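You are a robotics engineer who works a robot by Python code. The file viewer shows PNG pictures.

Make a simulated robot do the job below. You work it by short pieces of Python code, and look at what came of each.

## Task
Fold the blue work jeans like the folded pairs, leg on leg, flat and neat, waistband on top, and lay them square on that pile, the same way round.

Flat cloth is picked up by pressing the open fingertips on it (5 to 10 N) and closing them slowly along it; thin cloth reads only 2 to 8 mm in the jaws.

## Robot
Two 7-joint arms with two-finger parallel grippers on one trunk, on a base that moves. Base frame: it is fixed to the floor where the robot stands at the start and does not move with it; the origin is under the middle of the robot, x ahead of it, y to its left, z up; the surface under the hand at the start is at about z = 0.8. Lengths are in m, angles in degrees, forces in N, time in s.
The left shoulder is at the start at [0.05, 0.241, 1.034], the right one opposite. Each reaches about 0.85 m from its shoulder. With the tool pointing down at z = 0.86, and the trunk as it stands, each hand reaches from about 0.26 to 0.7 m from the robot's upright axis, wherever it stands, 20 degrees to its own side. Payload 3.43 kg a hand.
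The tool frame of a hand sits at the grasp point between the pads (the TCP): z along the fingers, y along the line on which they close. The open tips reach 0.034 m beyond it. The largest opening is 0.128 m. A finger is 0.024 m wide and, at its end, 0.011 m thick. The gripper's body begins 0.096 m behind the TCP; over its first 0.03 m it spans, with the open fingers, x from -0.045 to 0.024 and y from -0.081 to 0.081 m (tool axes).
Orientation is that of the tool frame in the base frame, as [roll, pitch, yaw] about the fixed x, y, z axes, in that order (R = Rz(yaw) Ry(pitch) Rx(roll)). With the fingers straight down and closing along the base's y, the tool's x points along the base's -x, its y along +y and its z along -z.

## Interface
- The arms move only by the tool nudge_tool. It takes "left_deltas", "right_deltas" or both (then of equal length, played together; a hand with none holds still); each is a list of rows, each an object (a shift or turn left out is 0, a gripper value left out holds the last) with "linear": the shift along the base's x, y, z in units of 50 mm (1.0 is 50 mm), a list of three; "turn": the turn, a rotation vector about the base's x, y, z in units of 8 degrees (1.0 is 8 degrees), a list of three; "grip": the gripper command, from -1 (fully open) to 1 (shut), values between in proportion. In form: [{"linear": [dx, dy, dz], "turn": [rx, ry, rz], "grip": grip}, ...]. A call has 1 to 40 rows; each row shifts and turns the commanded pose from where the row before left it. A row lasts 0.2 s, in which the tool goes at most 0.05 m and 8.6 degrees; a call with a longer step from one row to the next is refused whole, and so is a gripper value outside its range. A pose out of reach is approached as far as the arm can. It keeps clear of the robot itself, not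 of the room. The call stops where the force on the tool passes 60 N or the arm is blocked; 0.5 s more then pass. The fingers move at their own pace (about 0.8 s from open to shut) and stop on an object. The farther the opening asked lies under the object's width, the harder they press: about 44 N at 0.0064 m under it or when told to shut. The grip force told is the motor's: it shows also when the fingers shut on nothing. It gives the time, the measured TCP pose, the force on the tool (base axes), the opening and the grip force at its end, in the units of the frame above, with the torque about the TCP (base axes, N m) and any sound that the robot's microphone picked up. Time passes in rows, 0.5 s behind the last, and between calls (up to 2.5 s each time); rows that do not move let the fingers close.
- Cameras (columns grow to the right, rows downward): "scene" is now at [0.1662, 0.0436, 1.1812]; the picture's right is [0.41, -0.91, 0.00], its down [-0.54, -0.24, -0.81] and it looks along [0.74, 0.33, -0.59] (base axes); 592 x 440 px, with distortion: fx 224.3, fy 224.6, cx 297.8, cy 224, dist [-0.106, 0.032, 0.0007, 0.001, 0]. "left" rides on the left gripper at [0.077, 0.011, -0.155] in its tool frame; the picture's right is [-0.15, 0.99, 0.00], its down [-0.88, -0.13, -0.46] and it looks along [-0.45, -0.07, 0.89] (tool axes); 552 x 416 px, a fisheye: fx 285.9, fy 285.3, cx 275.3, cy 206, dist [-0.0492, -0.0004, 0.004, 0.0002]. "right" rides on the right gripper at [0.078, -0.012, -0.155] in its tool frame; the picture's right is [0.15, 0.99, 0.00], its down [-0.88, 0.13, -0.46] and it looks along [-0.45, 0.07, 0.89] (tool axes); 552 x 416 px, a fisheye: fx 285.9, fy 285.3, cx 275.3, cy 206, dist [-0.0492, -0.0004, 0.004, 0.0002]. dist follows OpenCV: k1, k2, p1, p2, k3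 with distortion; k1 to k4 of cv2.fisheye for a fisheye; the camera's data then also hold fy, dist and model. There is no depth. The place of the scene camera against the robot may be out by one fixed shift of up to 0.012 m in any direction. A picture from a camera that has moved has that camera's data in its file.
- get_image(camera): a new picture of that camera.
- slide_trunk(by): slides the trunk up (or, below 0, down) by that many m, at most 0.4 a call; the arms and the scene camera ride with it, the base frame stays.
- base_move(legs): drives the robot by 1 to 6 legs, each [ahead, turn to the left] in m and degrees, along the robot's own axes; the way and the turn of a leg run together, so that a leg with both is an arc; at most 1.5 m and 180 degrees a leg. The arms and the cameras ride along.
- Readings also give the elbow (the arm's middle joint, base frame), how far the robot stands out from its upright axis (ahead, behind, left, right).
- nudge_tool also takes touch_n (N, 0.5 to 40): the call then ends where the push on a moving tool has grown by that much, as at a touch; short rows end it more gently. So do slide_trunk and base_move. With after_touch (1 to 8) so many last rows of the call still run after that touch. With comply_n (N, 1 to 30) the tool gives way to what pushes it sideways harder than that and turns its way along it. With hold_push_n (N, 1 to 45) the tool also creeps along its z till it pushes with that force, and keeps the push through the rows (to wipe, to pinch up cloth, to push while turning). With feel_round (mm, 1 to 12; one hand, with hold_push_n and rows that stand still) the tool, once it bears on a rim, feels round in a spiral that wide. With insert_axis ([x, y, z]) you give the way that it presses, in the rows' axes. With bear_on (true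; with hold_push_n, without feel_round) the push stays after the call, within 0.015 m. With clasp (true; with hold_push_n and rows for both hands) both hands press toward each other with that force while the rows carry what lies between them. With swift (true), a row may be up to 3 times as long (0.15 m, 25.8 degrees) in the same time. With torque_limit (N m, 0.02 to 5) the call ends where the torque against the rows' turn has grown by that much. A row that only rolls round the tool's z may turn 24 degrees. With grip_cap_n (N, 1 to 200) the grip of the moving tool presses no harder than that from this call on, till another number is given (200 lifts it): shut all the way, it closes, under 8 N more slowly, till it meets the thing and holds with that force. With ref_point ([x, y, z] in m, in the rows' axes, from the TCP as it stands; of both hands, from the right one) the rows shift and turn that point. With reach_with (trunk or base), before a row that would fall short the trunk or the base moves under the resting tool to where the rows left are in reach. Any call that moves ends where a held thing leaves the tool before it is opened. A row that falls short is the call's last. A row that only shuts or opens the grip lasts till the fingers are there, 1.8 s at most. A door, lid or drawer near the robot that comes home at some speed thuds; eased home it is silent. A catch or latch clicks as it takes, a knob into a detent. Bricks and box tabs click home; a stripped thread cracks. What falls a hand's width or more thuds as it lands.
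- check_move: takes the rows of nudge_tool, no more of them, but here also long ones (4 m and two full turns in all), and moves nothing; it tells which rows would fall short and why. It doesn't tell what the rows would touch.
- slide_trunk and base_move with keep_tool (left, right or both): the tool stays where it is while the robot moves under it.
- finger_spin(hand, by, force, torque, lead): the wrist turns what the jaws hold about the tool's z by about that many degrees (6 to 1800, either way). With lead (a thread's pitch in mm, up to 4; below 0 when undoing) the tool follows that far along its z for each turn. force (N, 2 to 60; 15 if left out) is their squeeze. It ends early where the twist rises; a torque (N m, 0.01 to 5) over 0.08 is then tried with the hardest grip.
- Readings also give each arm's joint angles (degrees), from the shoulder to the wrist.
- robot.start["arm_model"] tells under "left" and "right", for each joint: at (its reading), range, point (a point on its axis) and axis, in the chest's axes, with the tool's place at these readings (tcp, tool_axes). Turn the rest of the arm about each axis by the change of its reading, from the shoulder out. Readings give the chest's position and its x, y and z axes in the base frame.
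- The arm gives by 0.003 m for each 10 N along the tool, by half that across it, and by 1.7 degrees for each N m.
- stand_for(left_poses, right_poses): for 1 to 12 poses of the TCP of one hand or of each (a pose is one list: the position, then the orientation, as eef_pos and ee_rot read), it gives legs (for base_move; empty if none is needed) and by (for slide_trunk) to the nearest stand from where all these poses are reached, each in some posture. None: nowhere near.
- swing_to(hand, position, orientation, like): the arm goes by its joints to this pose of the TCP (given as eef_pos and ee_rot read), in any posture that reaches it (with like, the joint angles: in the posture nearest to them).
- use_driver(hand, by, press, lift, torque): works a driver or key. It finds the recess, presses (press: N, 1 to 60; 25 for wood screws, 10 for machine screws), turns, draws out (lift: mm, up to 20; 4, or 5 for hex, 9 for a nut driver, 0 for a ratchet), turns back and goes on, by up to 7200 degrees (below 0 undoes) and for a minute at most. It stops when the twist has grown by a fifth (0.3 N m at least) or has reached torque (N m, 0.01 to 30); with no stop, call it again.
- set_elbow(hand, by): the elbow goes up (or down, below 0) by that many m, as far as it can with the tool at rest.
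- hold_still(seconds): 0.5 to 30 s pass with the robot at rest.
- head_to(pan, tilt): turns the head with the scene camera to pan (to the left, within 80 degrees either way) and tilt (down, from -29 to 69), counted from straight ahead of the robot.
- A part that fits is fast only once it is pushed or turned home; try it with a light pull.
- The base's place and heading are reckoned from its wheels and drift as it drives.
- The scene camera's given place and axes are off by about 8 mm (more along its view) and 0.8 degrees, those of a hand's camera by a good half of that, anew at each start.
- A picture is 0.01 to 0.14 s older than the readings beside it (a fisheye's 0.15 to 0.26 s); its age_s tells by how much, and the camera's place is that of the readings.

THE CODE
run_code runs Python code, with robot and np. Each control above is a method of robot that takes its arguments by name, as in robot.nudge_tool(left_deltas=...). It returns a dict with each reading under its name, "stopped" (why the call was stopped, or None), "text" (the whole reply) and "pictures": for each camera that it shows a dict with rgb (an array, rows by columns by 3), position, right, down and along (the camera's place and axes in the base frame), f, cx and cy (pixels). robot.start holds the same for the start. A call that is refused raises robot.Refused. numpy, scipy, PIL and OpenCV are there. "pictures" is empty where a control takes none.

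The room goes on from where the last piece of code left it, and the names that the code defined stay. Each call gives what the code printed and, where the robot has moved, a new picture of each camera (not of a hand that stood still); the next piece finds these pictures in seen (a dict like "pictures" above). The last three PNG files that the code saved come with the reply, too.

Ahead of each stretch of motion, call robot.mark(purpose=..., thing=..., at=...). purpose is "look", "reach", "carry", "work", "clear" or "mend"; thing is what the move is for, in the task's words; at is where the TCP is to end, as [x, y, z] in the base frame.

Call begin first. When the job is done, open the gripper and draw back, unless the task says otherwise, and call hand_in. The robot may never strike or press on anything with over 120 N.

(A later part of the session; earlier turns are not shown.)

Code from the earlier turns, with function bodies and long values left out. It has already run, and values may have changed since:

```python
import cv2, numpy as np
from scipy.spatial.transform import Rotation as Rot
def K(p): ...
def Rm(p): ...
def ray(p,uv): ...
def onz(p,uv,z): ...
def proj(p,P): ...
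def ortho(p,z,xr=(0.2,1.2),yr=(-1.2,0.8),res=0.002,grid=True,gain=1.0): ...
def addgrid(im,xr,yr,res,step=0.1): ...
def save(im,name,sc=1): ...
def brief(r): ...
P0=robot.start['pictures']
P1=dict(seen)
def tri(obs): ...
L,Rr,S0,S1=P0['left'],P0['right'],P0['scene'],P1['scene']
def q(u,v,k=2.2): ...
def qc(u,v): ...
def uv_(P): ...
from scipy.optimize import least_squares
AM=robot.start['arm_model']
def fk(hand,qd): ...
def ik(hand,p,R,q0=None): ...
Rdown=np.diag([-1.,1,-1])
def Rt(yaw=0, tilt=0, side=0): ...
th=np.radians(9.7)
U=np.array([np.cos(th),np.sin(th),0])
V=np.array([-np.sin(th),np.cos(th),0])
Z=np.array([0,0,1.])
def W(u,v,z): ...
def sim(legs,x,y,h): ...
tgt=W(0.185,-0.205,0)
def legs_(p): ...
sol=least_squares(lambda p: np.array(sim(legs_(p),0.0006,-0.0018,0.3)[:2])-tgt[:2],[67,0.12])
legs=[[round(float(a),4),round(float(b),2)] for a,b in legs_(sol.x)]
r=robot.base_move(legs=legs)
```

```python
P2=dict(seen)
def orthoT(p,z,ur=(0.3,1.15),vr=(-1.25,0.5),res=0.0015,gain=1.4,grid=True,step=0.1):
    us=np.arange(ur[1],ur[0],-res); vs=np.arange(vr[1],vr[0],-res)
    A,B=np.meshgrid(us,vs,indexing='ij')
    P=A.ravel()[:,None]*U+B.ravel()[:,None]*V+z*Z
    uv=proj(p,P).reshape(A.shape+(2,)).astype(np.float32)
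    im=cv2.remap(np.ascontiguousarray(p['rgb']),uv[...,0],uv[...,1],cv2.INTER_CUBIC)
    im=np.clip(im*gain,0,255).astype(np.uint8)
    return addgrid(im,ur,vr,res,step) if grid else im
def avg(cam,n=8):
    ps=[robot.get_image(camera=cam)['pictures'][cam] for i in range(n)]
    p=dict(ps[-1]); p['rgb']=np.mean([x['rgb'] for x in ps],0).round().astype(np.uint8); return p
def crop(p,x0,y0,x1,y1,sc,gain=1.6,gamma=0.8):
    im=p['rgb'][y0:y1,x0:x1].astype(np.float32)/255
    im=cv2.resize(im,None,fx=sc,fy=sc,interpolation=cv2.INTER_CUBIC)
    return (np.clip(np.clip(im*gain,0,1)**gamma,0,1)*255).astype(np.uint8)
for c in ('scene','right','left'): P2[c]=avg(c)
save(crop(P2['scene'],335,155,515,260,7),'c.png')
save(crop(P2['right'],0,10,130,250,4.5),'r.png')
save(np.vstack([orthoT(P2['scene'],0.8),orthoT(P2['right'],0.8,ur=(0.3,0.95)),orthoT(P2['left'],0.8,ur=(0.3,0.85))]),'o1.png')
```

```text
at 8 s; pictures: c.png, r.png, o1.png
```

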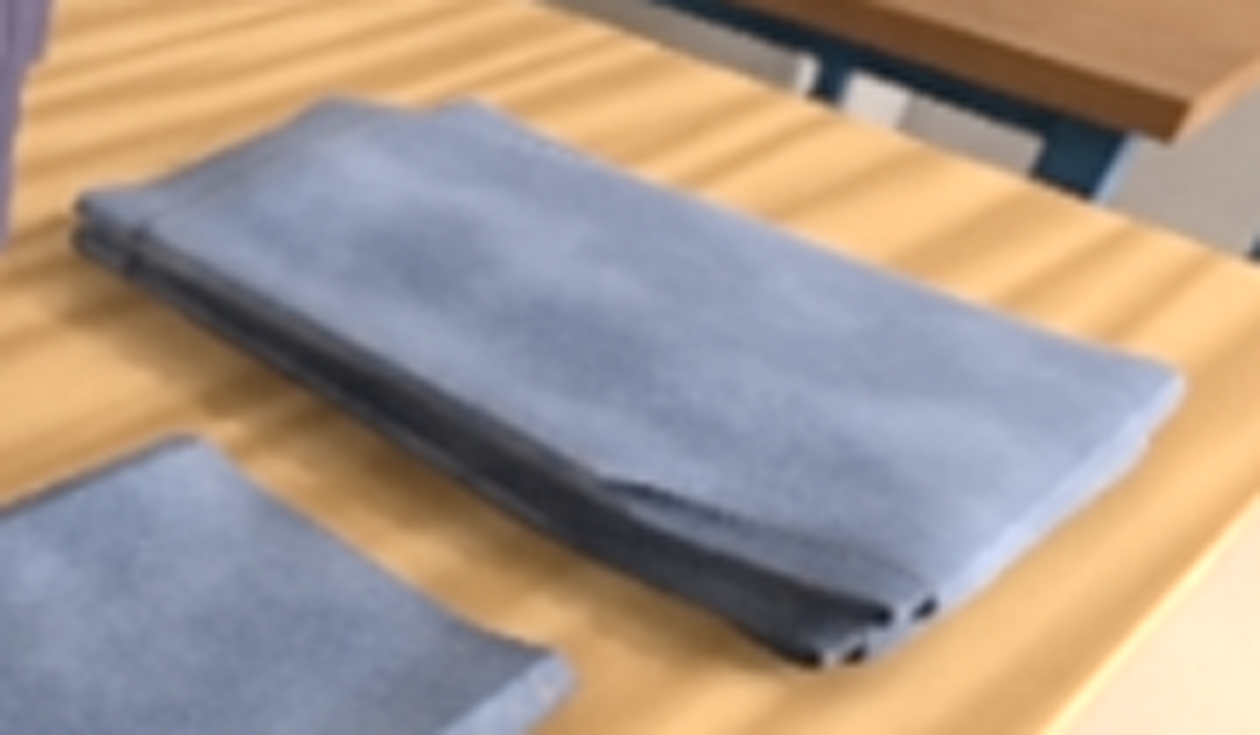

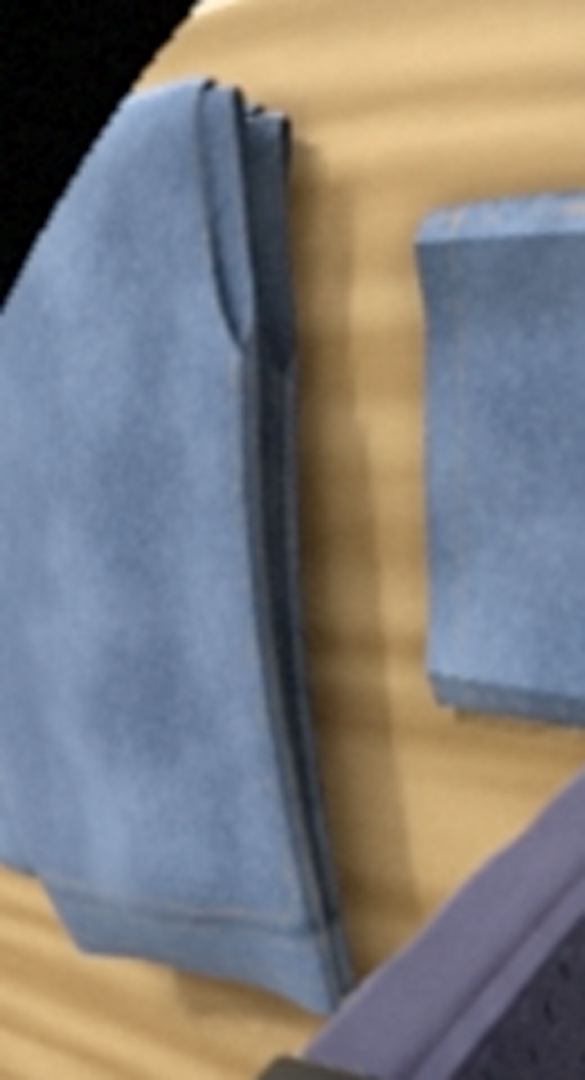

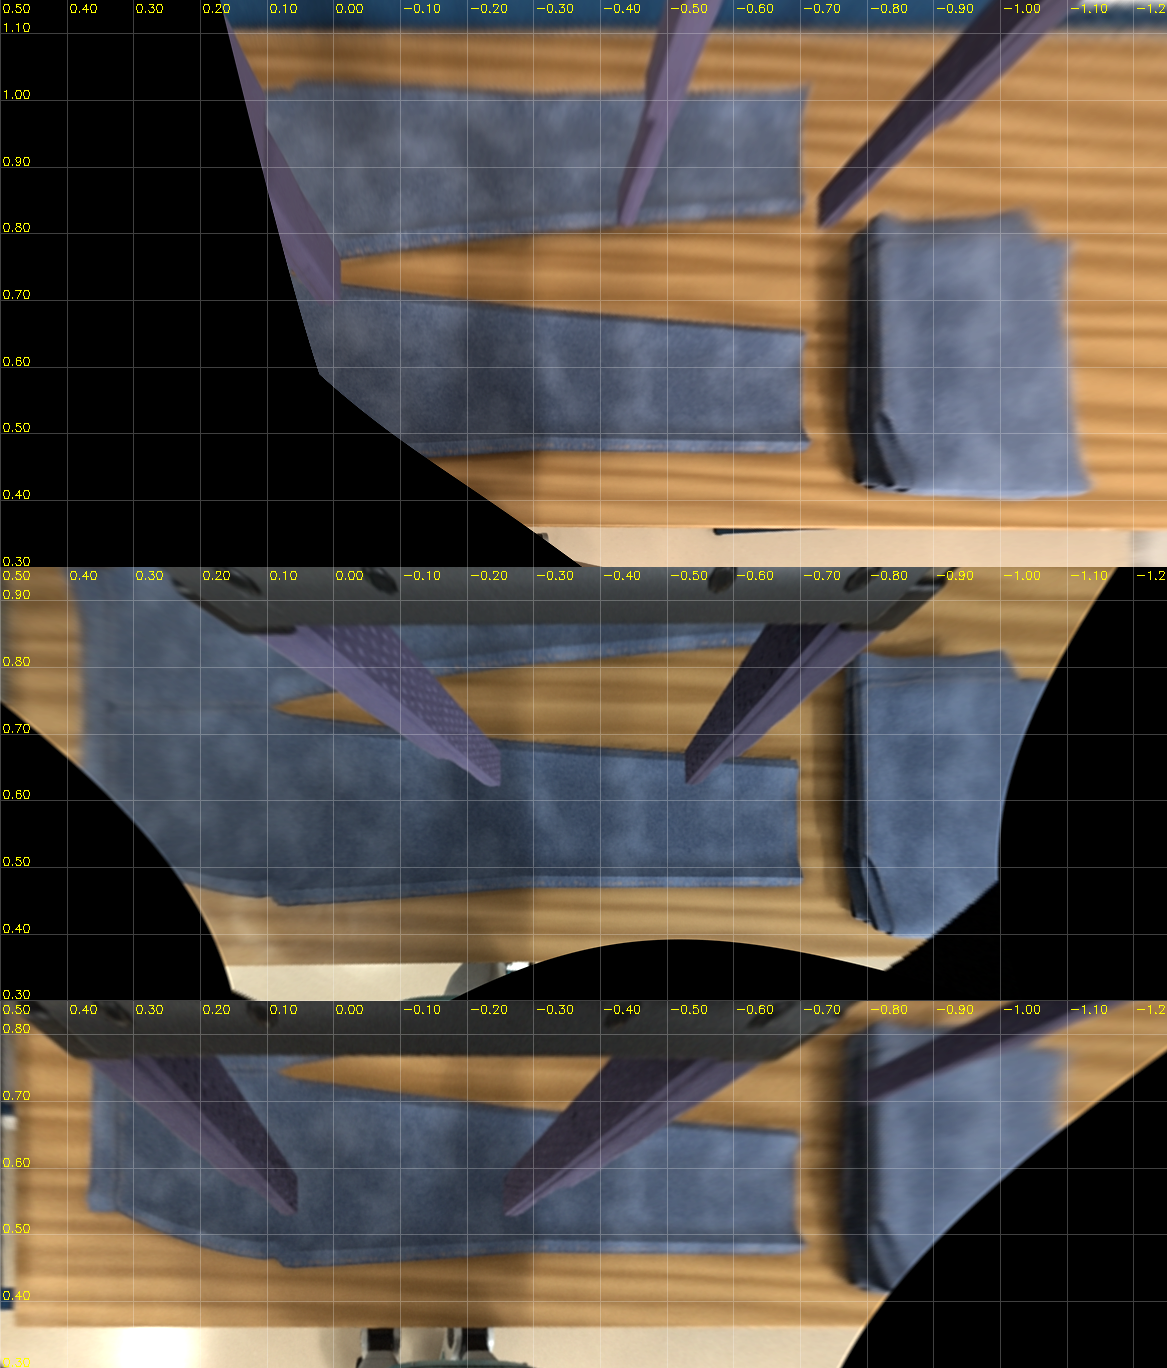

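```python
def qq(u,v,x0,y0,sc): return (x0+(u+.5)/sc-.5,y0+(v+.5)/sc-.5)
S2,R2,L2=P2['scene'],P2['right'],P2['left']
for name,a,b in [('waist seam corner',(80,200),(332,1008)),('waist outer corner',(335,97),(85,950)),('crotch',(600,478),(243,345)),('near fold top',(935,600),(205,82)),('near fold bottom',(820,662),(288,118))]:
    X,e=tri([(S2,qq(*a,335,155,7)),(R2,qq(*b,0,10,4.5))]); print(name,uv_(X),e)
for z in (0.825,0.835): print(z,uv_(onz(S2,[qq(*a,335,155,7) for a in [(80,200),(335,97),(470,100),(1183,375),(935,600),(600,478)]],z)).tolist())
from scipy.interpolate import PchipInterpolator
from scipy.spatial.transform import Slerp
ST={'last':r}
def pose(h,r=None):
    r=r or ST['last']; return np.array(r[h+'_eef_pos'],float),Rot.from_euler('xyz',r[h+'_ee_rot'],degrees=True).as_matrix()
def RT(yaw=0,tilt=0,side=0): return Rt(yaw+np.degrees(th),tilt,side)
def g_(gap): return float(np.clip(1-2*gap/0.128,-1,1))
def rows(h,wps,n,ease=True,start=None):
    """wps: list of (s in 0..1, pos, R, gap or None); smooth path from the present pose"""
    p0,R0=start or pose(h); s=[0]+[w[0] for w in wps]
    Pp=PchipInterpolator(s,np.array([p0]+[w[1] for w in wps]))
    Rs=[R0]
    for w in wps: Rs.append(Rs[-1] if w[2] is None else w[2])
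    Sl=Slerp(s,Rot.from_matrix(np.array(Rs)))
    t=np.linspace(0,1,n+1)
    if ease: t=t-0.6*np.sin(2*np.pi*t)/(2*np.pi)
    t=np.clip(t,0,1); Ps=Pp(t); Rr_=Sl(t); out=[]
    gs=[(w[0],w[3]) for w in wps if len(w)>3 and w[3] is not None]
    for i in range(n):
        d={'linear':((Ps[i+1]-Ps[i])/0.05).round(5).tolist(),'turn':(np.degrees((Rr_[i+1]*Rr_[i].inv()).as_rotvec())/8).round(5).tolist()}
        if gs and t[i+1]>=gs[0][0]-1e-9: d['grip']=g_(np.interp(t[i+1],[a for a,b in gs],[b for a,b in gs]))
        out.append(d)
    ml=max(np.linalg.norm(d['linear']) for d in out); mt=max(np.linalg.norm(d['turn']) for d in out)
    assert ml<=1 and mt<=1.07,(ml,mt)
    return out
def tcp_for(tip,R): return tip-0.034*R[:,2]
def low(h,r=None):
    p,R=pose(h,r); return p+0.034*R[:,2]
def tb(r):
    ST['last']=r; print('stopped:',r['stopped'],'t',r['t'])
    for h in ('left','right'):
        p,R=pose(h,r); print(' ',h,'tip uvz',np.round([low(h,r)@U,low(h,r)@V,low(h,r)[2]],4),'F',r[h+'_contact_force'],'gap',r[h+'_finger_gap'],'gf',r[h+'_grip_force'],'q',r[h+'_joint angles'],'elbow',r[h+'_elbow'])
    print('  chest',r['chest position'],'base',r['robot x, y, heading'])
    extra=[l for l in r['text'].split('\n') if not any(l.startswith(k) for k in ('t:','left_','right_','trunk travel','robot x','stands out','chest','head pan'))]
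    if extra: print('  ',extra)
for tilt in (40,45,50):
    RL=RT(0,tilt); 
    lw=[(1,tcp_for(W(0.985,0.22,0.81),RL),RL)]; rw=[(1,tcp_for(W(1.005,-0.62,0.81),RL),RL)]
    c=robot.check_move(left_deltas=rows('left',lw,25),right_deltas=rows('right',rw,25)); print(tilt,c['text'])
```

```text
waist seam corner [[ 0.786 -0.76   0.833]] [0.0063, 0.0063]
waist outer corner [[ 0.792 -0.956  0.833]] [0.0081, 0.0081]
crotch [[ 0.513 -0.758  0.841]] [0.0014, 0.0014]
near fold top [[ 0.408 -0.795  0.839]] [0.0016, 0.0016]
near fold bottom [[ 0.425 -0.773  0.809]] [0.0025, 0.0025]
0.825 [[0.792, -0.777, 0.825], [0.8, -0.982, 0.825], [0.755, -1.045, 0.825], [0.408, -1.073, 0.825], [0.41, -0.821, 0.825], [0.521, -0.784, 0.825]]
0.835 [[0.779, -0.762, 0.835], [0.786, -0.962, 0.835], [0.743, -1.022, 0.835], [0.406, -1.05, 0.835], [0.408, -0.805, 0.835], [0.516, -0.769, 0.835]]
40 left hand would fall short: row 23, 24, 25 (row 23: joint 7 at its end (1 is at the shoulder); short by 0.011 m and 1.0 degrees; another posture of the arm reaches the last pose; with reach_with the robot looks for a place from which the rows are in reach)
right hand would fall short: row 20, 21, 22, 23, 24, 25 (row 20: joint 7 at its end (1 is at the shoulder); short by 0.015 m and 1.0 degrees; no clear posture reaches the last pose from here; it does with the base 0.1 m ahead and 0.0 to the left; with reach_with the robot looks for a place from which the rows are in reach)
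45 left hand would fall short: row 25 (row 25: joint 7 at its end (1 is at the shoulder); short by 0.011 m and 1.0 degrees; another posture of the arm reaches the last pose; with reach_with the robot looks for a place from which the rows are in reach)
right hand would fall short: row 21, 22, 23, 24, 25 (row 21: joint 7 at its end (1 is at the shoulder); short by 0.004 m and 0.0 degrees; the last pose is in reach with the trunk moved by -0.05 m; with reach_with the robot looks for a place from which the rows are in reach)
50 right hand would fall short: row 23, 24, 25 (row 23: joint 7 at its end (1 is at the shoulder); short by 0.006 m and 0.0 degrees; another posture of the arm reaches the last pose; with reach_with the robot looks for a place from which the rows are in reach)
at 8 s; pictures: scene
```

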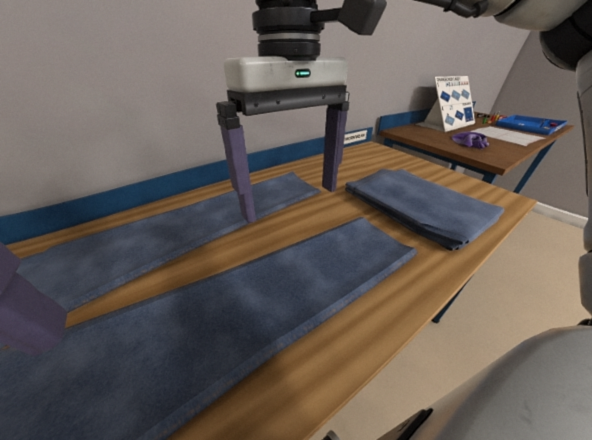

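```python
def RR(yaw=0,tilt=0,roll=0,side=0): return RT(yaw,tilt,side)@Rot.from_euler('z',roll,degrees=True).as_matrix()
def seg(h,start,wps,n): 
    return rows(h,wps,n,ease=False,start=start)
def plan(h,v,ug,yaw,t0,t1,yaw1):
    sg=-1 if h=='left' else 1
    p0,_=pose(h)
    Rg=RR(yaw,t0,sg*180); pg=tcp_for(W(ug,v,0.81),Rg)
    mid=(p0+pg)/2+0.03*Z
    a=rows(h,[(0.5,mid,RR(yaw/2,t0/2,sg*90)),(1,pg,Rg)],26,ease=False)
    uc=0.743; rr=ug-uc; w=[]
    for s in np.linspace(0,1,7)[1:]:
        R=RR(yaw+(yaw1-yaw)*s,t0+(t1-t0)*s,180); w.append((s,tcp_for(W(uc+rr*np.cos(np.pi*s),v,0.815+0.17*np.sin(np.pi*s)),R),R))
    return a,w,(pg,Rg)
def chk_rows(h,start,wps):
    out=[];p,R=start
    for w in wps:
        out.append({'linear':((w[1]-p)/0.05).tolist(),'turn':(np.degrees(Rot.from_matrix(w[2]@R.T).as_rotvec())/8).tolist()}); p,R=w[1],w[2]
    return out
for t0,t1,yw in ((48,48,10),(48,30,10),(48,60,10),(52,40,0)):
    a,wa,sa=plan('left',0.21,0.985,yw,t0,t1,yw); b,wb,sb=plan('right',-0.625,1.005,-yw,t0,t1,-yw)
    c=robot.check_move(left_deltas=a+chk_rows('left',sa,wa),right_deltas=b+chk_rows('right',sb,wb)); print(t0,t1,yw,c['text'],'\n')
```

```text
48 48 10 left hand would fall short: row 31, 32 (row 31: joint 4 at its end (1 is at the shoulder); short by 0.073 m and 0.0 degrees; the last pose is in reach with the trunk moved by 0.15 m; with reach_with the robot looks for a place from which the rows are in reach)
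right hand would fall short: row 31, 32 (row 31: joint 4 at its end (1 is at the shoulder); short by 0.066 m and 0.0 degrees; the last pose is in reach with the trunk moved by 0.15 m; with reach_with the robot looks for a place from which the rows are in reach) 

48 30 10 left hand would fall short: row 32 (row 32: joint 4 at its end (1 is at the shoulder); short by 0.08 m and 2.0 degrees; the last pose is in reach with the trunk moved by -0.1 m; with reach_with the robot looks for a place from which the rows are in reach)
right hand would fall short: row 32 (row 32: joint 4 at its end (1 is at the shoulder); short by 0.069 m and 3.0 degrees; the last pose is in reach with the trunk moved by -0.1 m; with reach_with the robot looks for a place from which the rows are in reach) 

48 60 10 left hand would fall short: row 31, 32 (row 31: joint 4 at its end (1 is at the shoulder); short by 0.11 m and 2.0 degrees; the last pose is in reach with the trunk moved by 0.15 m; with reach_with the robot looks for a place from which the rows are in reach)
right hand would fall short: row 31, 32 (row 31: joint 4 at its end (1 is at the shoulder); short by 0.107 m and 2.0 degrees; the last pose is in reach with the trunk moved by 0.1 m; with reach_with the robot looks for a place from which the rows are in reach) 

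52 40 0 left hand would fall short: row 31, 32 (row 31: joint 4 at its end (1 is at the shoulder); short by 0.016 m and 0.0 degrees; the last pose is in reach with the trunk moved by -0.15 m; with reach_with the robot looks for a place from which the rows are in reach)
right hand would fall short: row 32 (row 32: joint 4 at its end (1 is at the shoulder); short by 0.092 m and 2.0 degrees; the last pose is in reach with the trunk moved by 0.1 m; with reach_with the robot looks for a place from which the rows are in reach)
at 8 s; pictures: scene
```

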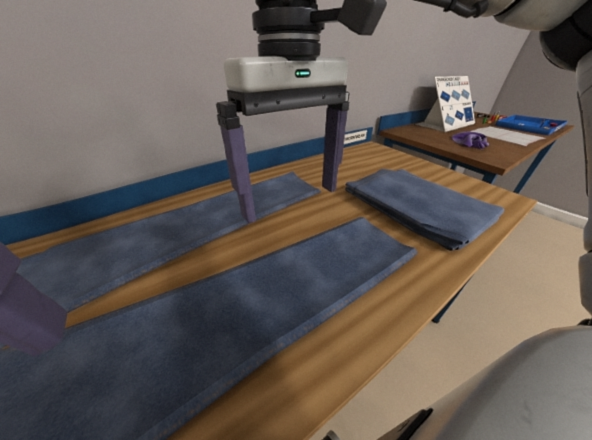

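```python
def approach(h,tip,yaw,tilt,gap,n=30):
    sg=-1 if h=='left' else 1
    p0,_=pose(h); Rg=RR(yaw,tilt,sg*180); pg=tcp_for(tip,Rg)
    mid=(p0+pg)/2+0.03*Z
    return rows(h,[(0.5,mid,RR(yaw/2,tilt/2,sg*90),0.11),(1,pg,Rg,gap)],n,ease=False)
a=approach('left',W(0.975,0.22,0.85),8,46,0.062,26); b=approach('right',W(0.995,-0.63,0.85),-8,48,0.062,26)
c=robot.check_move(left_deltas=a,right_deltas=b); print(c['text'])
if 'fall short' not in c['text'] or 'no row' in c['text'].lower():
    robot.mark(purpose='reach',thing='far leg of the blue work jeans',at=tcp_for(W(0.995,-0.63,0.85),RR(-8,48,180)).round(3).tolist())
    robot.head_to(pan=0,tilt=40)
    r=robot.nudge_tool(left_deltas=a,right_deltas=b); tb(r)
```

```text
every row is in reach
stopped: None t 15.5
  left tip uvz [0.9757 0.2198 0.8501] F [0.8, -2.3, 2.1] gap 0.0616 gf 0.1 q [103.7, 36.0, -123.0, 48.6, -83.4, 36.2, 26.1] elbow [0.445, 0.291, 1.085]
  right tip uvz [ 0.9966 -0.6282  0.8503] F [0.4, 0.0, -0.2] gap 0.062 gf 0.0 q [99.6, 31.7, -122.0, 37.0, -74.6, 33.9, 15.2] elbow [0.592, -0.494, 1.069]
  chest [0.2109, -0.1633, 1.0335] base [0.2112, -0.1624, 9.5]
   ["left joints allow a turn about the tool's z of: [190.0, -150.0]", "right joints allow a turn about the tool's z of: [160.0, -190.0]"]
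at 15 s; pictures: scene, right, left
```

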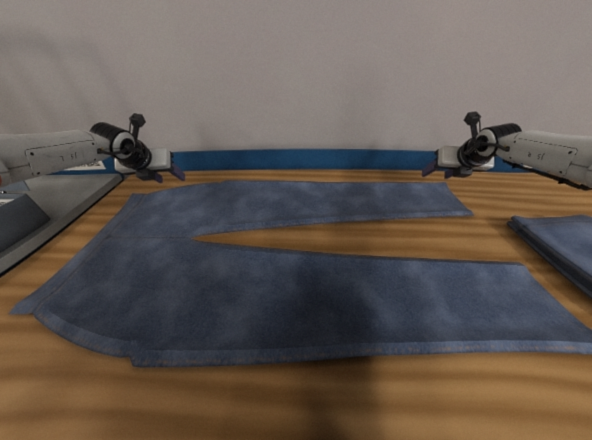

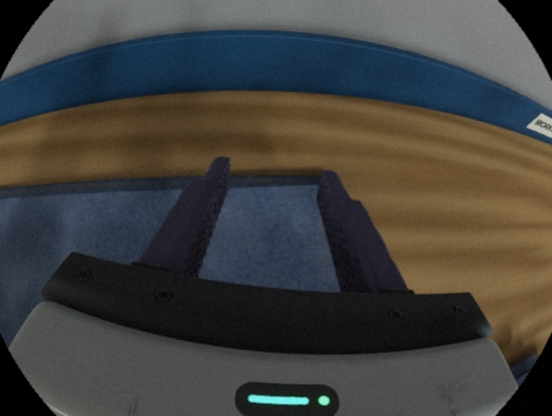

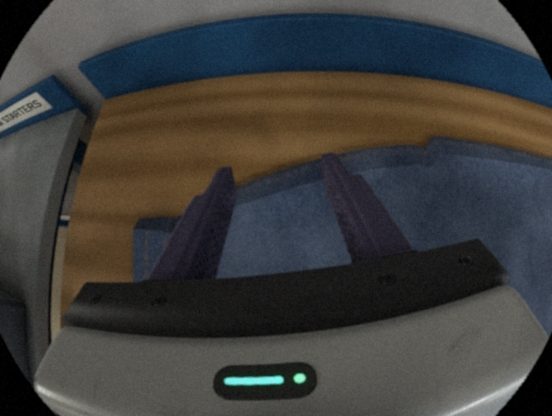

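```python
P3={c:avg(c,4) for c in ('scene','left','right')}
def mark_pts(im,pts,ur,vr,res,col=(255,0,0)):
    for P in pts:
        cv2.circle(im,(int(round((vr[1]-P@V)/res)),int(round((ur[1]-P@U)/res))),3,col,-1)
    return im
def tips(h,r=None):
    r=r or ST['last']; p,R=pose(h,r); g=r[h+'_finger_gap']/2+0.005
    sx=-np.sign(R[2,0]) if abs(R[2,0])>0.1 else 0
    return [p+0.034*R[:,2]+s*g*R[:,1]+sx*0.01*R[:,0] for s in (-1,1)]
ims=[]
for h,vr in (('left',(0.0,0.42)),('right',(-0.8,-0.38))):
    ur=(0.88,1.13); im=orthoT(P3[h],0.803,ur,vr,0.0007,gain=2,step=0.05); ims.append(mark_pts(im,tips(h),ur,vr,0.0007)); print(h,uv_(np.array(tips(h))))
save(np.hstack(ims),'o2.png')
save(orthoT(P3['scene'],0.803,vr=(-0.9,0.5),res=0.0012,gain=1.7),'o1.png')
```

```text
left [[0.964 0.254 0.843]
 [0.974 0.183 0.843]]
right [[ 0.995 -0.592  0.843]
 [ 0.985 -0.663  0.843]]
at 15 s; pictures: o2.png, o1.png
```

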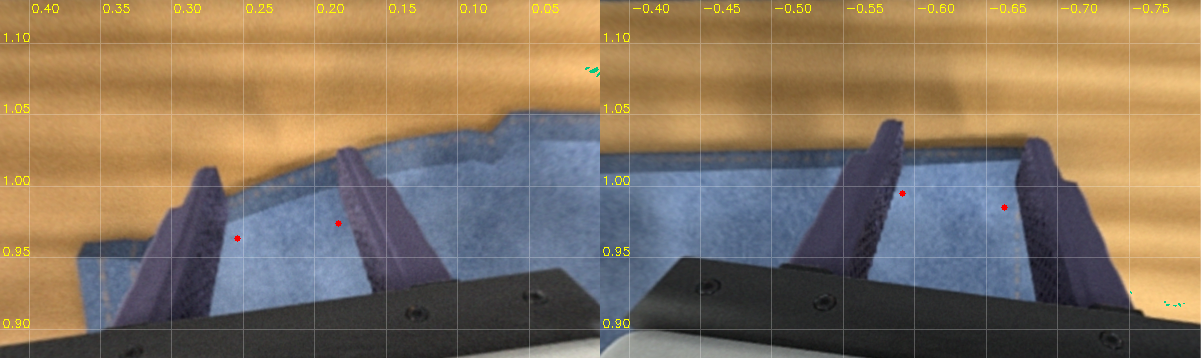

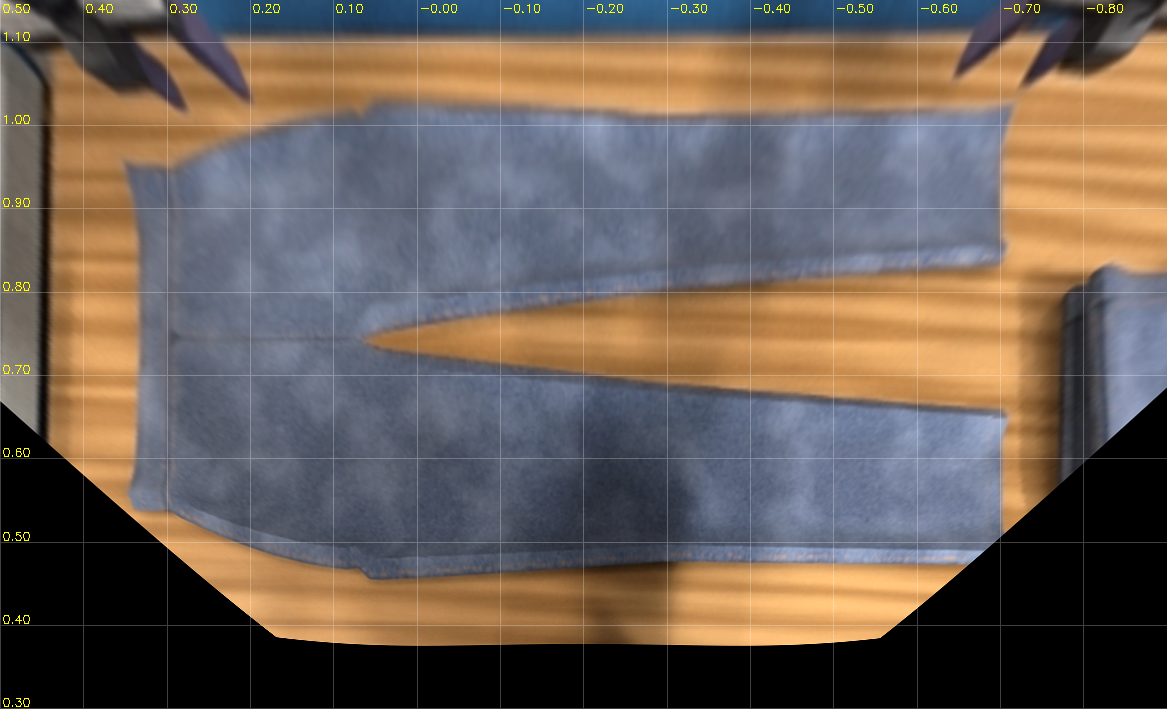

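```python
RLg=RR(16,46,180); RRg=RR(-4,50,180)
tl=W(0.990,0.222,0.824); tr=W(1.008,-0.63,0.824)
a=rows('left',[(1,tcp_for(tl,RLg),RLg)],4); b=rows('right',[(1,tcp_for(tr,RRg),RRg)],4)
dn=[{'linear':[0,0,-0.06]}]*8
c=robot.check_move(left_deltas=a+dn,right_deltas=b+dn); print(c['text'])
if 'every row' in c['text']:
    robot.mark(purpose='reach',thing='far leg of the blue work jeans',at=tcp_for(tr-0.015*Z,RRg).round(3).tolist())
    r=robot.nudge_tool(left_deltas=a+dn,right_deltas=b+dn,touch_n=6); tb(r)
```

```text
every row is in reach
stopped: stopped in row 12 (right hand): the force on the tool changed by as much as was asked; the commanded pose now lies on the row's line, as far along as the tool got t 18.7
  left tip uvz [0.9905 0.2228 0.812 ] F [-1.6, -1.8, 4.7] gap 0.0616 gf 0.0 q [97.5, 29.8, -123.0, 40.8, -90.3, 35.5, 38.4] elbow [0.47, 0.266, 1.058]
  right tip uvz [ 1.0079 -0.6306  0.8119] F [1.0, -0.3, 2.0] gap 0.062 gf 0.0 q [91.4, 30.1, -114.8, 29.0, -69.4, 29.6, 1.5] elbow [0.597, -0.484, 1.031]
  chest [0.2107, -0.1633, 1.0326] base [0.2112, -0.1624, 9.5]
   ["left joints allow a turn about the tool's z of: [210.0, -130.0]", "right joints allow a turn about the tool's z of: [180.0, -170.0]", "stopped in row 12 (right hand): the force on the tool changed by as much as was asked; the commanded pose now lies on the row's line, as far along as the tool got"]
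at 19 s; pictures: scene, right, left
```

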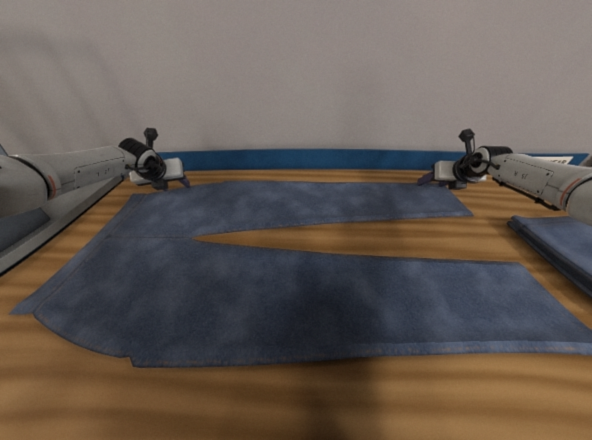

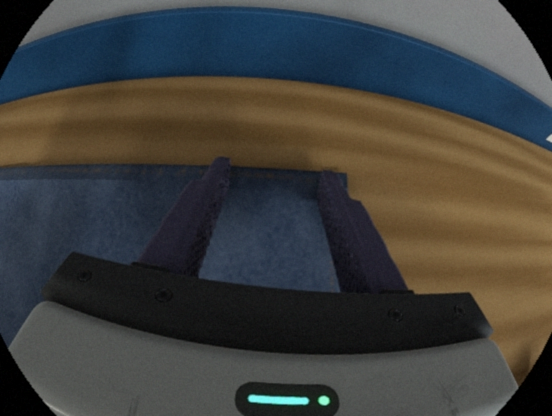

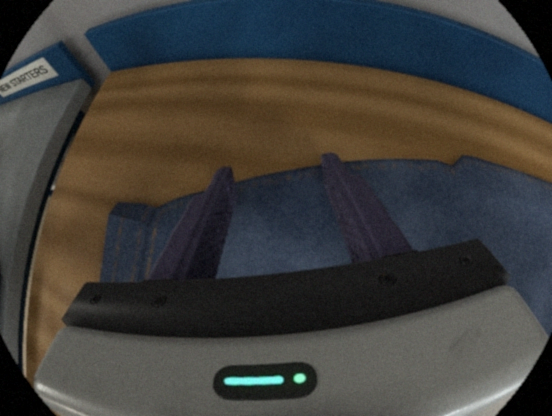

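```python
def pinch_rows(gap,shift,n=10,pre=3,post=2):
    out=[{'linear':[0,0,0]} for i in range(pre)]
    for i in range(n): out.append({'linear':(np.array(shift)/n/0.05).tolist(),'grip':g_(gap*(1-(i+1)/n))})
    return out+[{'linear':[0,0,0],'grip':1.0} for i in range(post)]
def yax(h,toward):
    y=pose(h)[1][:,1].copy(); y[2]=0; y/=np.linalg.norm(y); return y*np.sign(y@toward)
robot.mark(purpose='work',thing='pinch the far leg of the blue work jeans',at=(pose('right')[0]+0.027*V).round(3).tolist())
r=robot.nudge_tool(left_deltas=pinch_rows(0.062,0.027*yax('left',-V)),right_deltas=pinch_rows(0.062,0.027*yax('right',V)),hold_push_n=8,insert_axis=[0,0,-1]); tb(r)
```

```text
stopped: None t 22.1
  left tip uvz [0.9972 0.1983 0.8118] F [-2.6, -0.4, 8.7] gap 0.0024 gf 44.6 q [97.0, 26.3, -123.5, 39.2, -91.8, 36.4, 41.6] elbow [0.481, 0.251, 1.057]
  right tip uvz [ 1.0096 -0.6053  0.8116] F [1.4, -1.8, 7.2] gap 0.0048 gf 43.8 q [93.4, 29.4, -119.6, 34.1, -74.2, 27.3, 11.6] elbow [0.598, -0.482, 1.039]
  chest [0.2098, -0.1633, 1.0326] base [0.2112, -0.1624, 9.5]
   ["left joints allow a turn about the tool's z of: [210.0, -130.0]", "right joints allow a turn about the tool's z of: [170.0, -180.0]"]
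at 23 s; pictures: scene, right, left
```

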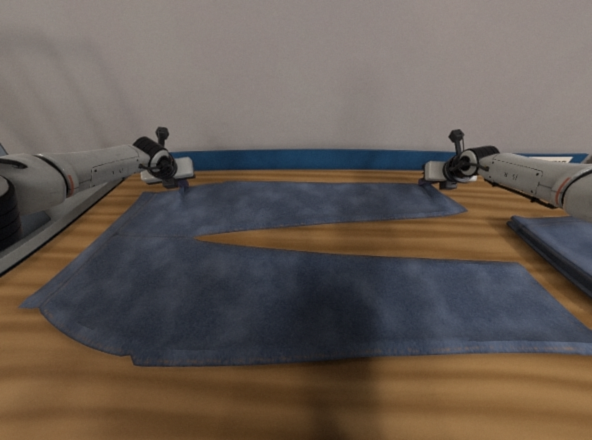

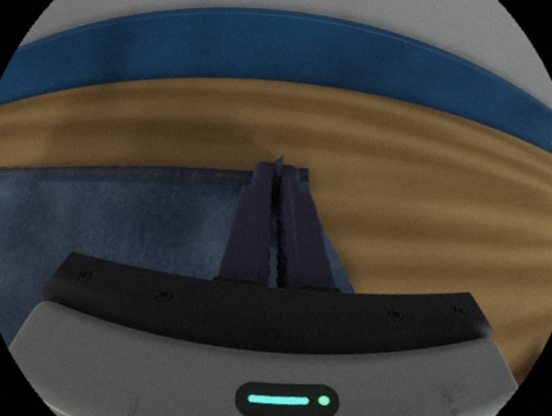

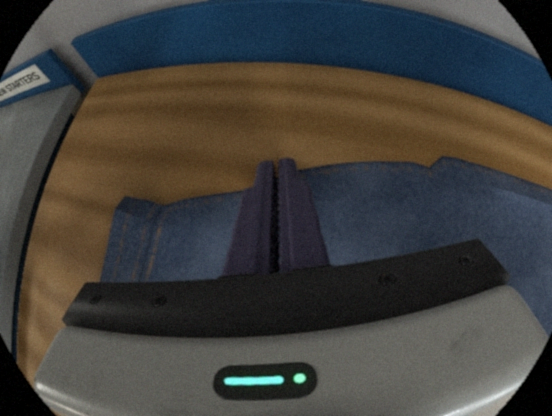

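```python
P4=dict(seen)
def tipmove(h,dlist,n,Rs=None,ease=True):
    t0=low(h); R0=pose(h)[1]; w=[]
    for i,(s,d) in enumerate(dlist):
        R=R0 if Rs is None else Rs[i]; w.append((s,tcp_for(t0+d,R),R))
    return rows(h,w,n,ease)
d=[(0.4,W(-0.015,0,0.03)),(1,W(-0.075,0,0.06))]
robot.mark(purpose='work',thing='fold the far leg onto the near leg',at=(pose('right')[0]+d[-1][1]).round(3).tolist())
r=robot.nudge_tool(left_deltas=tipmove('left',d,7),right_deltas=tipmove('right',d,7)); tb(r)
save(np.vstack([orthoT(P4['scene'],0.803,vr=(-0.9,0.5),ur=(0.38,1.12),res=0.0012,gain=1.7),orthoT(r['pictures']['scene'],0.803,vr=(-0.9,0.5),ur=(0.38,1.12),res=0.0012,gain=1.7)]),'o1.png')
```

```text
stopped: None t 25.5
  left tip uvz [0.9229 0.1965 0.8677] F [0.9, -1.5, 0.9] gap 0.0024 gf 43.5 q [110.6, 43.5, -121.6, 73.3, -109.8, 47.1, 58.9] elbow [0.409, 0.318, 1.107]
  right tip uvz [ 0.934  -0.6029  0.8651] F [0.7, 1.7, -0.9] gap 0.0048 gf 44.1 q [109.6, 47.6, -122.9, 70.8, -101.6, 33.7, 40.0] elbow [0.546, -0.572, 1.097]
  chest [0.2113, -0.1632, 1.0332] base [0.2112, -0.1624, 9.5]
   ["left joints allow a turn about the tool's z of: [230.0, -120.0]", "right joints allow a turn about the tool's z of: [130.0, -210.0]"]
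Traceback (most recent call last):
  File "code15", line 11, in <module>
    save(np.vstack([orthoT(P4['scene'],0.803,vr=(-0.9,0.5),ur=(0.38,1.12),res=0.0012,gain=1.7),orthoT(r['pictures']['scene'],0.803,vr=(-0.9,0.5),ur=(0.38,1.12),res=0.0012,gain=1.7)]),'o1.png')
                                                                                                      ~~~~~~~~~~~~~^^^^^^^^^
KeyError: 'scene'
at 26 s; pictures: scene, right, left
```

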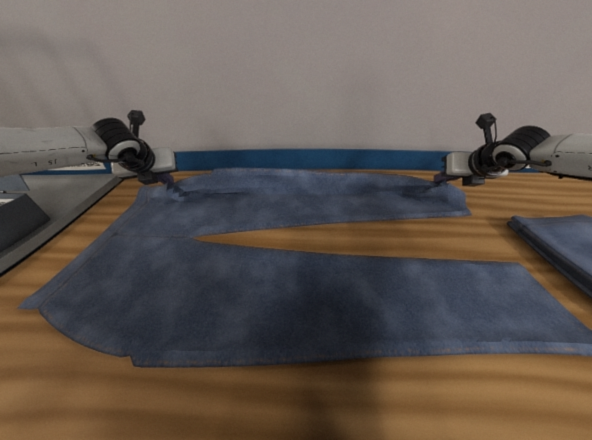

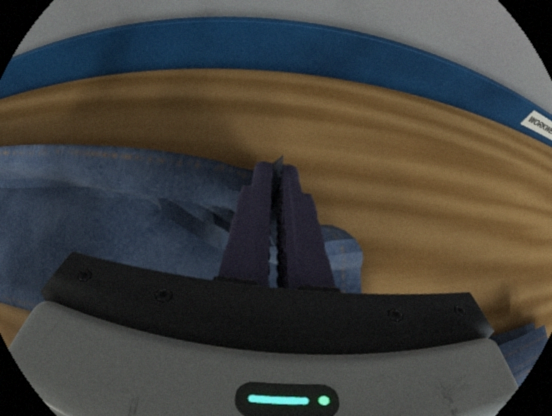

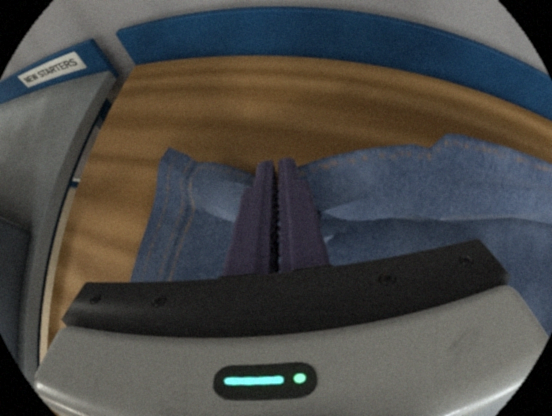

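```python
P5=dict(seen)
robot.mark(purpose='work',thing='fold the far leg onto the near leg',at=(pose('right')[0]+0.115*Z).round(3).tolist())
r=robot.slide_trunk(by=0.115); tb(r)
save(crop(P5['scene'],100,130,500,260,3.2,1.7),'c.png')
```

```text
stopped: None t 27.6
  left tip uvz [0.9232 0.1961 0.981 ] F [-0.3, -2.6, -1.7] gap 0.0024 gf 44.2 q [110.2, 43.6, -121.1, 73.2, -110.1, 47.1, 58.8] elbow [0.41, 0.319, 1.221]
  right tip uvz [ 0.9346 -0.6022  0.978 ] F [-0.5, 2.0, -1.3] gap 0.0048 gf 43.6 q [109.0, 47.6, -122.4, 70.7, -102.0, 33.7, 40.1] elbow [0.546, -0.572, 1.211]
  chest [0.2116, -0.163, 1.1487] base [0.2112, -0.1624, 9.5]
at 28 s; pictures: scene, right, left, c.png
```

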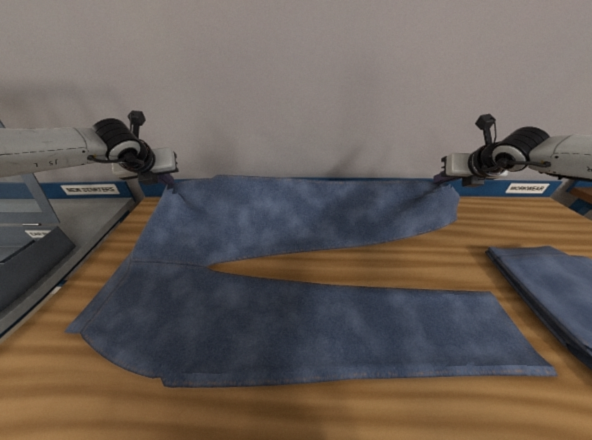

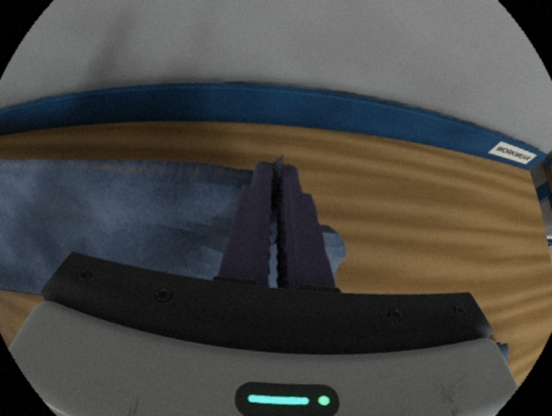

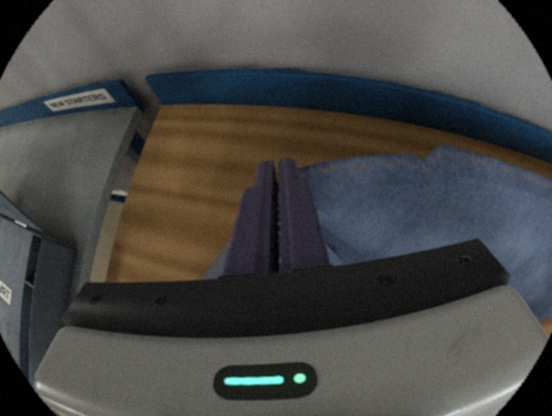

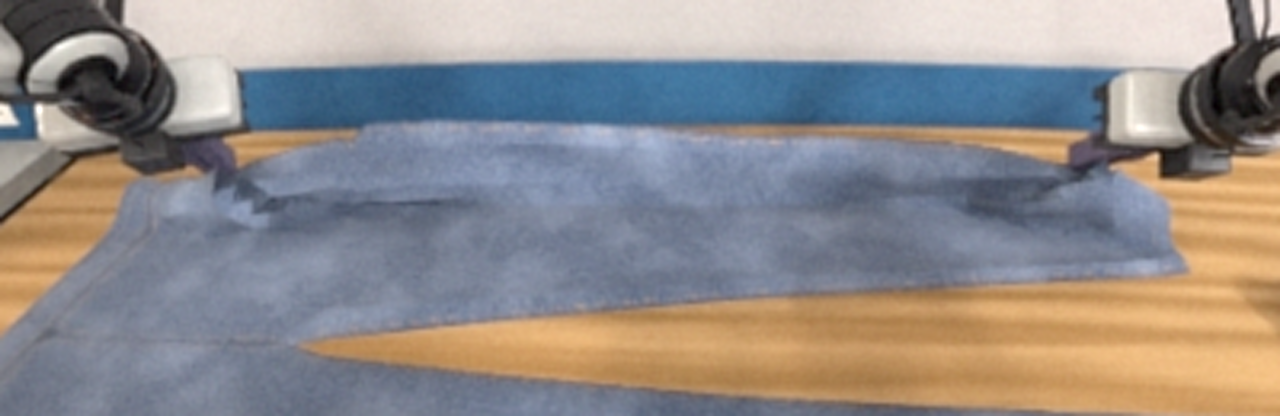

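```python
P6={c:avg(c,4) for c in ('scene',)}
save(np.vstack([orthoT(P4['scene'],0.803,vr=(-0.9,0.5),ur=(0.38,1.12),res=0.0012,gain=1.7),orthoT(P6['scene'],0.803,vr=(-0.9,0.5),ur=(0.38,1.12),res=0.0012,gain=1.7)]),'o1.png')
def arc1(h,uend,vend,tend,yaw0,yaw1,t0,zend=0.835,n=22,upto=1.0):
    t=low(h); u0,v0=t@U,t@V
    keys=[(0.2,0.85,1.005),(0.42,0.745,1.015),(0.65,0.63,0.975),(0.85,0.545,0.895),(1,uend,zend)]
    w=[]
    for s,u,z in keys:
        if s>upto+1e-6: break
        R=RR(yaw0+(yaw1-yaw0)*s,t0+(tend-t0)*min(1,s*1.5),180); w.append((s/upto,tcp_for(W(u,v0+(vend-v0)*s,z),R),R))
    return rows(h,w,n)
for tend,y1 in ((48,0),(55,0),(60,0),(65,0),(70,0),(60,-15),(70,-15)):
    c=robot.check_move(left_deltas=arc1('left',0.50,0.197,tend,16,y1-10,46),right_deltas=arc1('right',0.48,-0.603,tend,-4,-y1,50)); print(tend,y1,c['text'])
```

```text
48 0 left hand would fall short: row 15, 16 (row 15: joint 4 at its end (1 is at the shoulder); short by 0.008 m and 0.0 degrees; another posture of the arm reaches the last pose; with reach_with the robot looks for a place from which the rows are in reach)
right hand would fall short: row 15, 16, 17, 18, 19, 20, 22 (row 15: joint 4 at its end (1 is at the shoulder); short by 0.012 m and 0.0 degrees; the last pose is in reach with the trunk moved by 0.05 m; with reach_with the robot looks for a place from which the rows are in reach)
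55 0 left hand would fall short: row 15, 16 (row 15: joint 4 at its end (1 is at the shoulder); short by 0.038 m and 1.0 degrees; another posture of the arm reaches the last pose; with reach_with the robot looks for a place from which the rows are in reach)
right hand would fall short: row 15, 16, 17, 18, 19, 21 (row 15: joint 4 at its end (1 is at the shoulder); short by 0.037 m and 0.0 degrees; another posture of the arm reaches the last pose; with reach_with the robot looks for a place from which the rows are in reach)
60 0 left hand would fall short: row 14, 15 (row 14: joint 4 at its end (1 is at the shoulder); short by 0.021 m and 1.0 degrees; another posture of the arm reaches the last pose; with reach_with the robot looks for a place from which the rows are in reach)
right hand would fall short: row 14, 15, 16, 17 (row 14: joint 4 at its end (1 is at the shoulder); short by 0.013 m and 0.0 degrees; another posture of the arm reaches the last pose; with reach_with the robot looks for a place from which the rows are in reach)
65 0 left hand would fall short: row 14 (row 14: joint 4 at its end (1 is at the shoulder); short by 0.026 m and 1.0 degrees; another posture of the arm reaches the last pose; with reach_with the robot looks for a place from which the rows are in reach)
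right hand would fall short: row 14, 15 (row 14: joint 4 at its end (1 is at the shoulder); short by 0.022 m and 0.0 degrees; another posture of the arm reaches the last pose; with reach_with the robot looks for a place from which the rows are in reach)
70 0 left hand would fall short: row 14 (row 14: joint 4 at its end (1 is at the shoulder); short by 0.013 m and 0.0 degrees; another posture of the arm reaches the last pose; with reach_with the robot looks for a place from which the rows are in reach)
right hand would fall short: row 14, 18, 19, 20, 22 (row 14: joint 4, 5 at its end (1 is at the shoulder); short by 0.013 m and 0.0 degrees; another posture of the arm reaches the last pose; with reach_with the robot looks for a place from which the rows are in reach)
60 -15 every row is in reach
70 -15 every row is in reach
at 30 s; pictures: scene, o1.png
```

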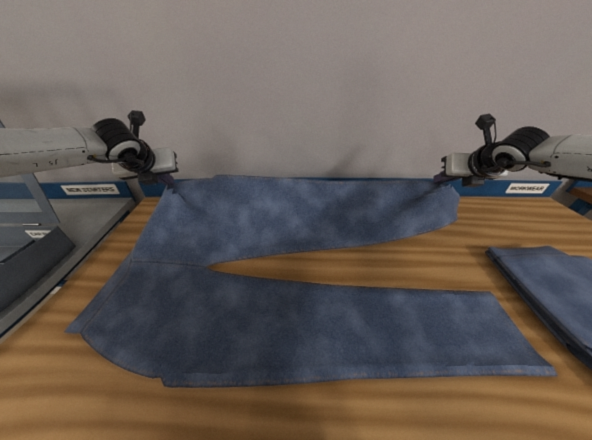

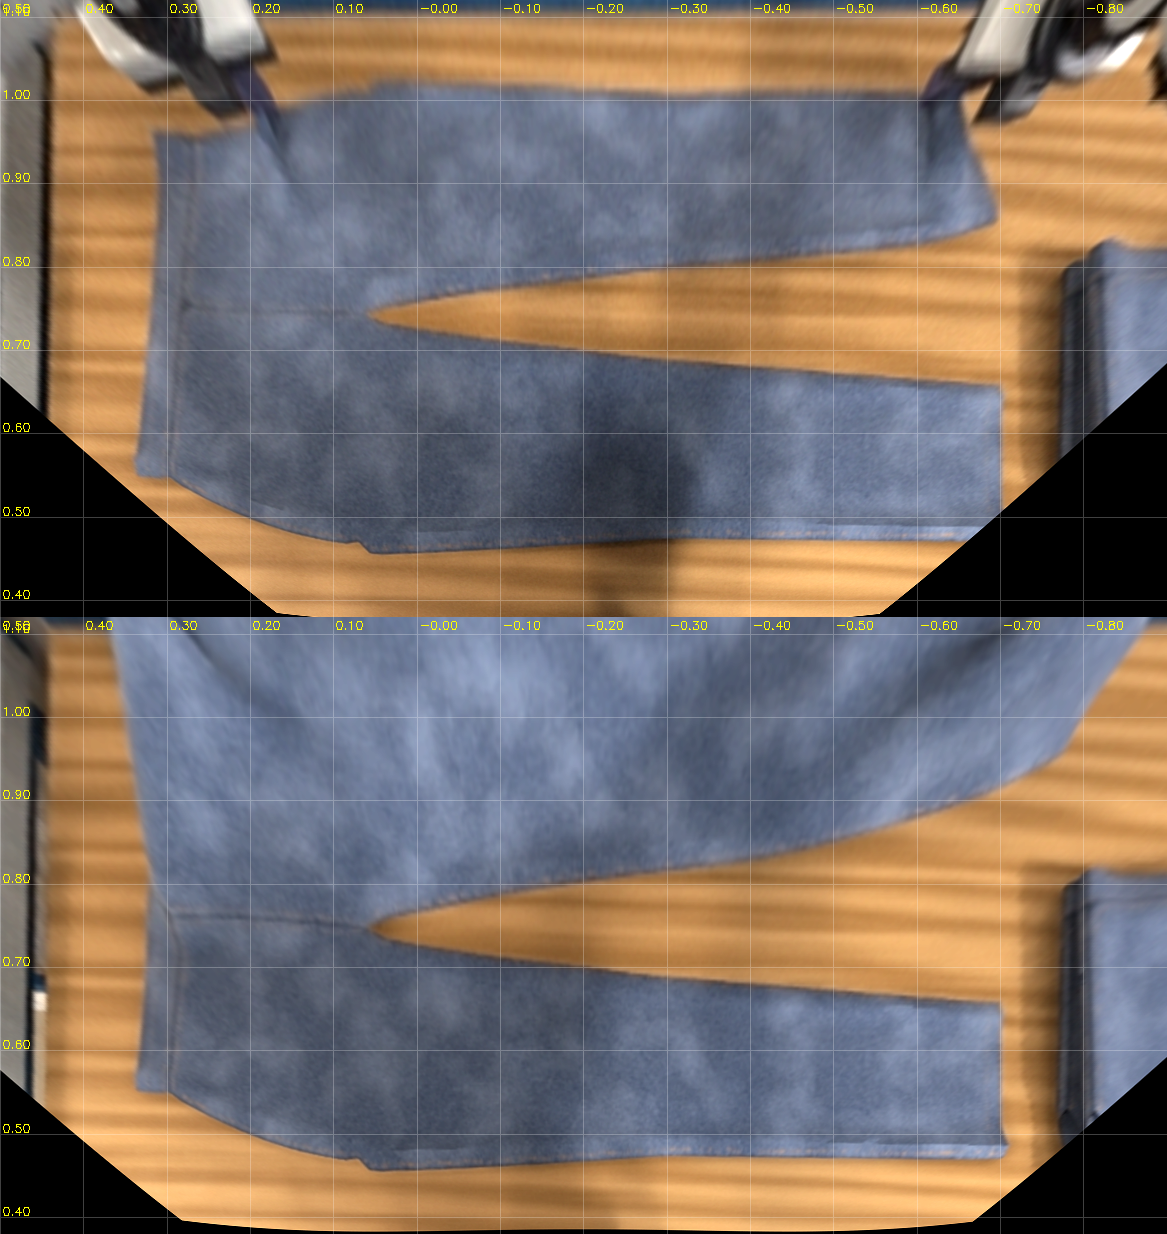

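```python
def arc2(h,keys,vend,t0,tend,yaw0,yaw1,n):
    v0=low(h)@V; w=[]
    for s,u,z in keys:
        R=RR(yaw0+(yaw1-yaw0)*min(1,s*1.15),t0+(tend-t0)*min(1,s*1.15),180); w.append((s,tcp_for(W(u,v0+(vend-v0)*s,z),R),R))
    return rows(h,w,n)
kl=[(0.2,0.85,0.995),(0.45,0.745,1.0),(0.7,0.645,0.972),(1,0.545,0.89)]
kr=[(0.2,0.85,0.985),(0.45,0.74,0.975),(0.7,0.63,0.945),(1,0.525,0.885)]
for yl,yr,te in ((-20,14,65),(-25,18,65),(-25,18,60),(-30,25,60)):
    a=arc2('left',kl,0.197,46,te,16,yl,20); b=arc2('right',kr,-0.603,50,te,-4,yr,20)
    fin=[{'linear':[-0.2*U[0],-0.2*U[1],-0.25]}]*5
    c=robot.check_move(left_deltas=a+fin,right_deltas=b+fin); print(yl,yr,te,c['text'])
    if 'every row' in c['text']:
        robot.mark(purpose='work',thing='fold the far leg onto the near leg',at=tcp_for(W(0.525,-0.603,0.885),RR(yr,te,180)).round(3).tolist())
        r=robot.nudge_tool(left_deltas=a,right_deltas=b); tb(r); break
```

```text
-20 14 65 every row is in reach
stopped: None t 34.6
  left tip uvz [0.5446 0.1957 0.8916] F [-0.2, -4.2, 2.5] gap 0.0024 gf 43.7 q [107.5, 139.3, -128.5, 131.3, -66.6, 24.5, -57.6] elbow [-0.023, 0.259, 1.069]
  right tip uvz [ 0.5235 -0.6019  0.8868] F [-0.6, 2.3, -0.6] gap 0.0048 gf 43.8 q [64.2, 125.5, -116.1, 134.4, -111.7, -18.8, -3.4] elbow [0.193, -0.677, 1.212]
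  chest [0.2113, -0.1631, 1.148] base [0.2112, -0.1624, 9.5]
   ["left joints allow a turn about the tool's z of: [120.0, -350.0]", "right joints allow a turn about the tool's z of: [180.0, -210.0]"]
at 35 s; pictures: scene, right, left
```

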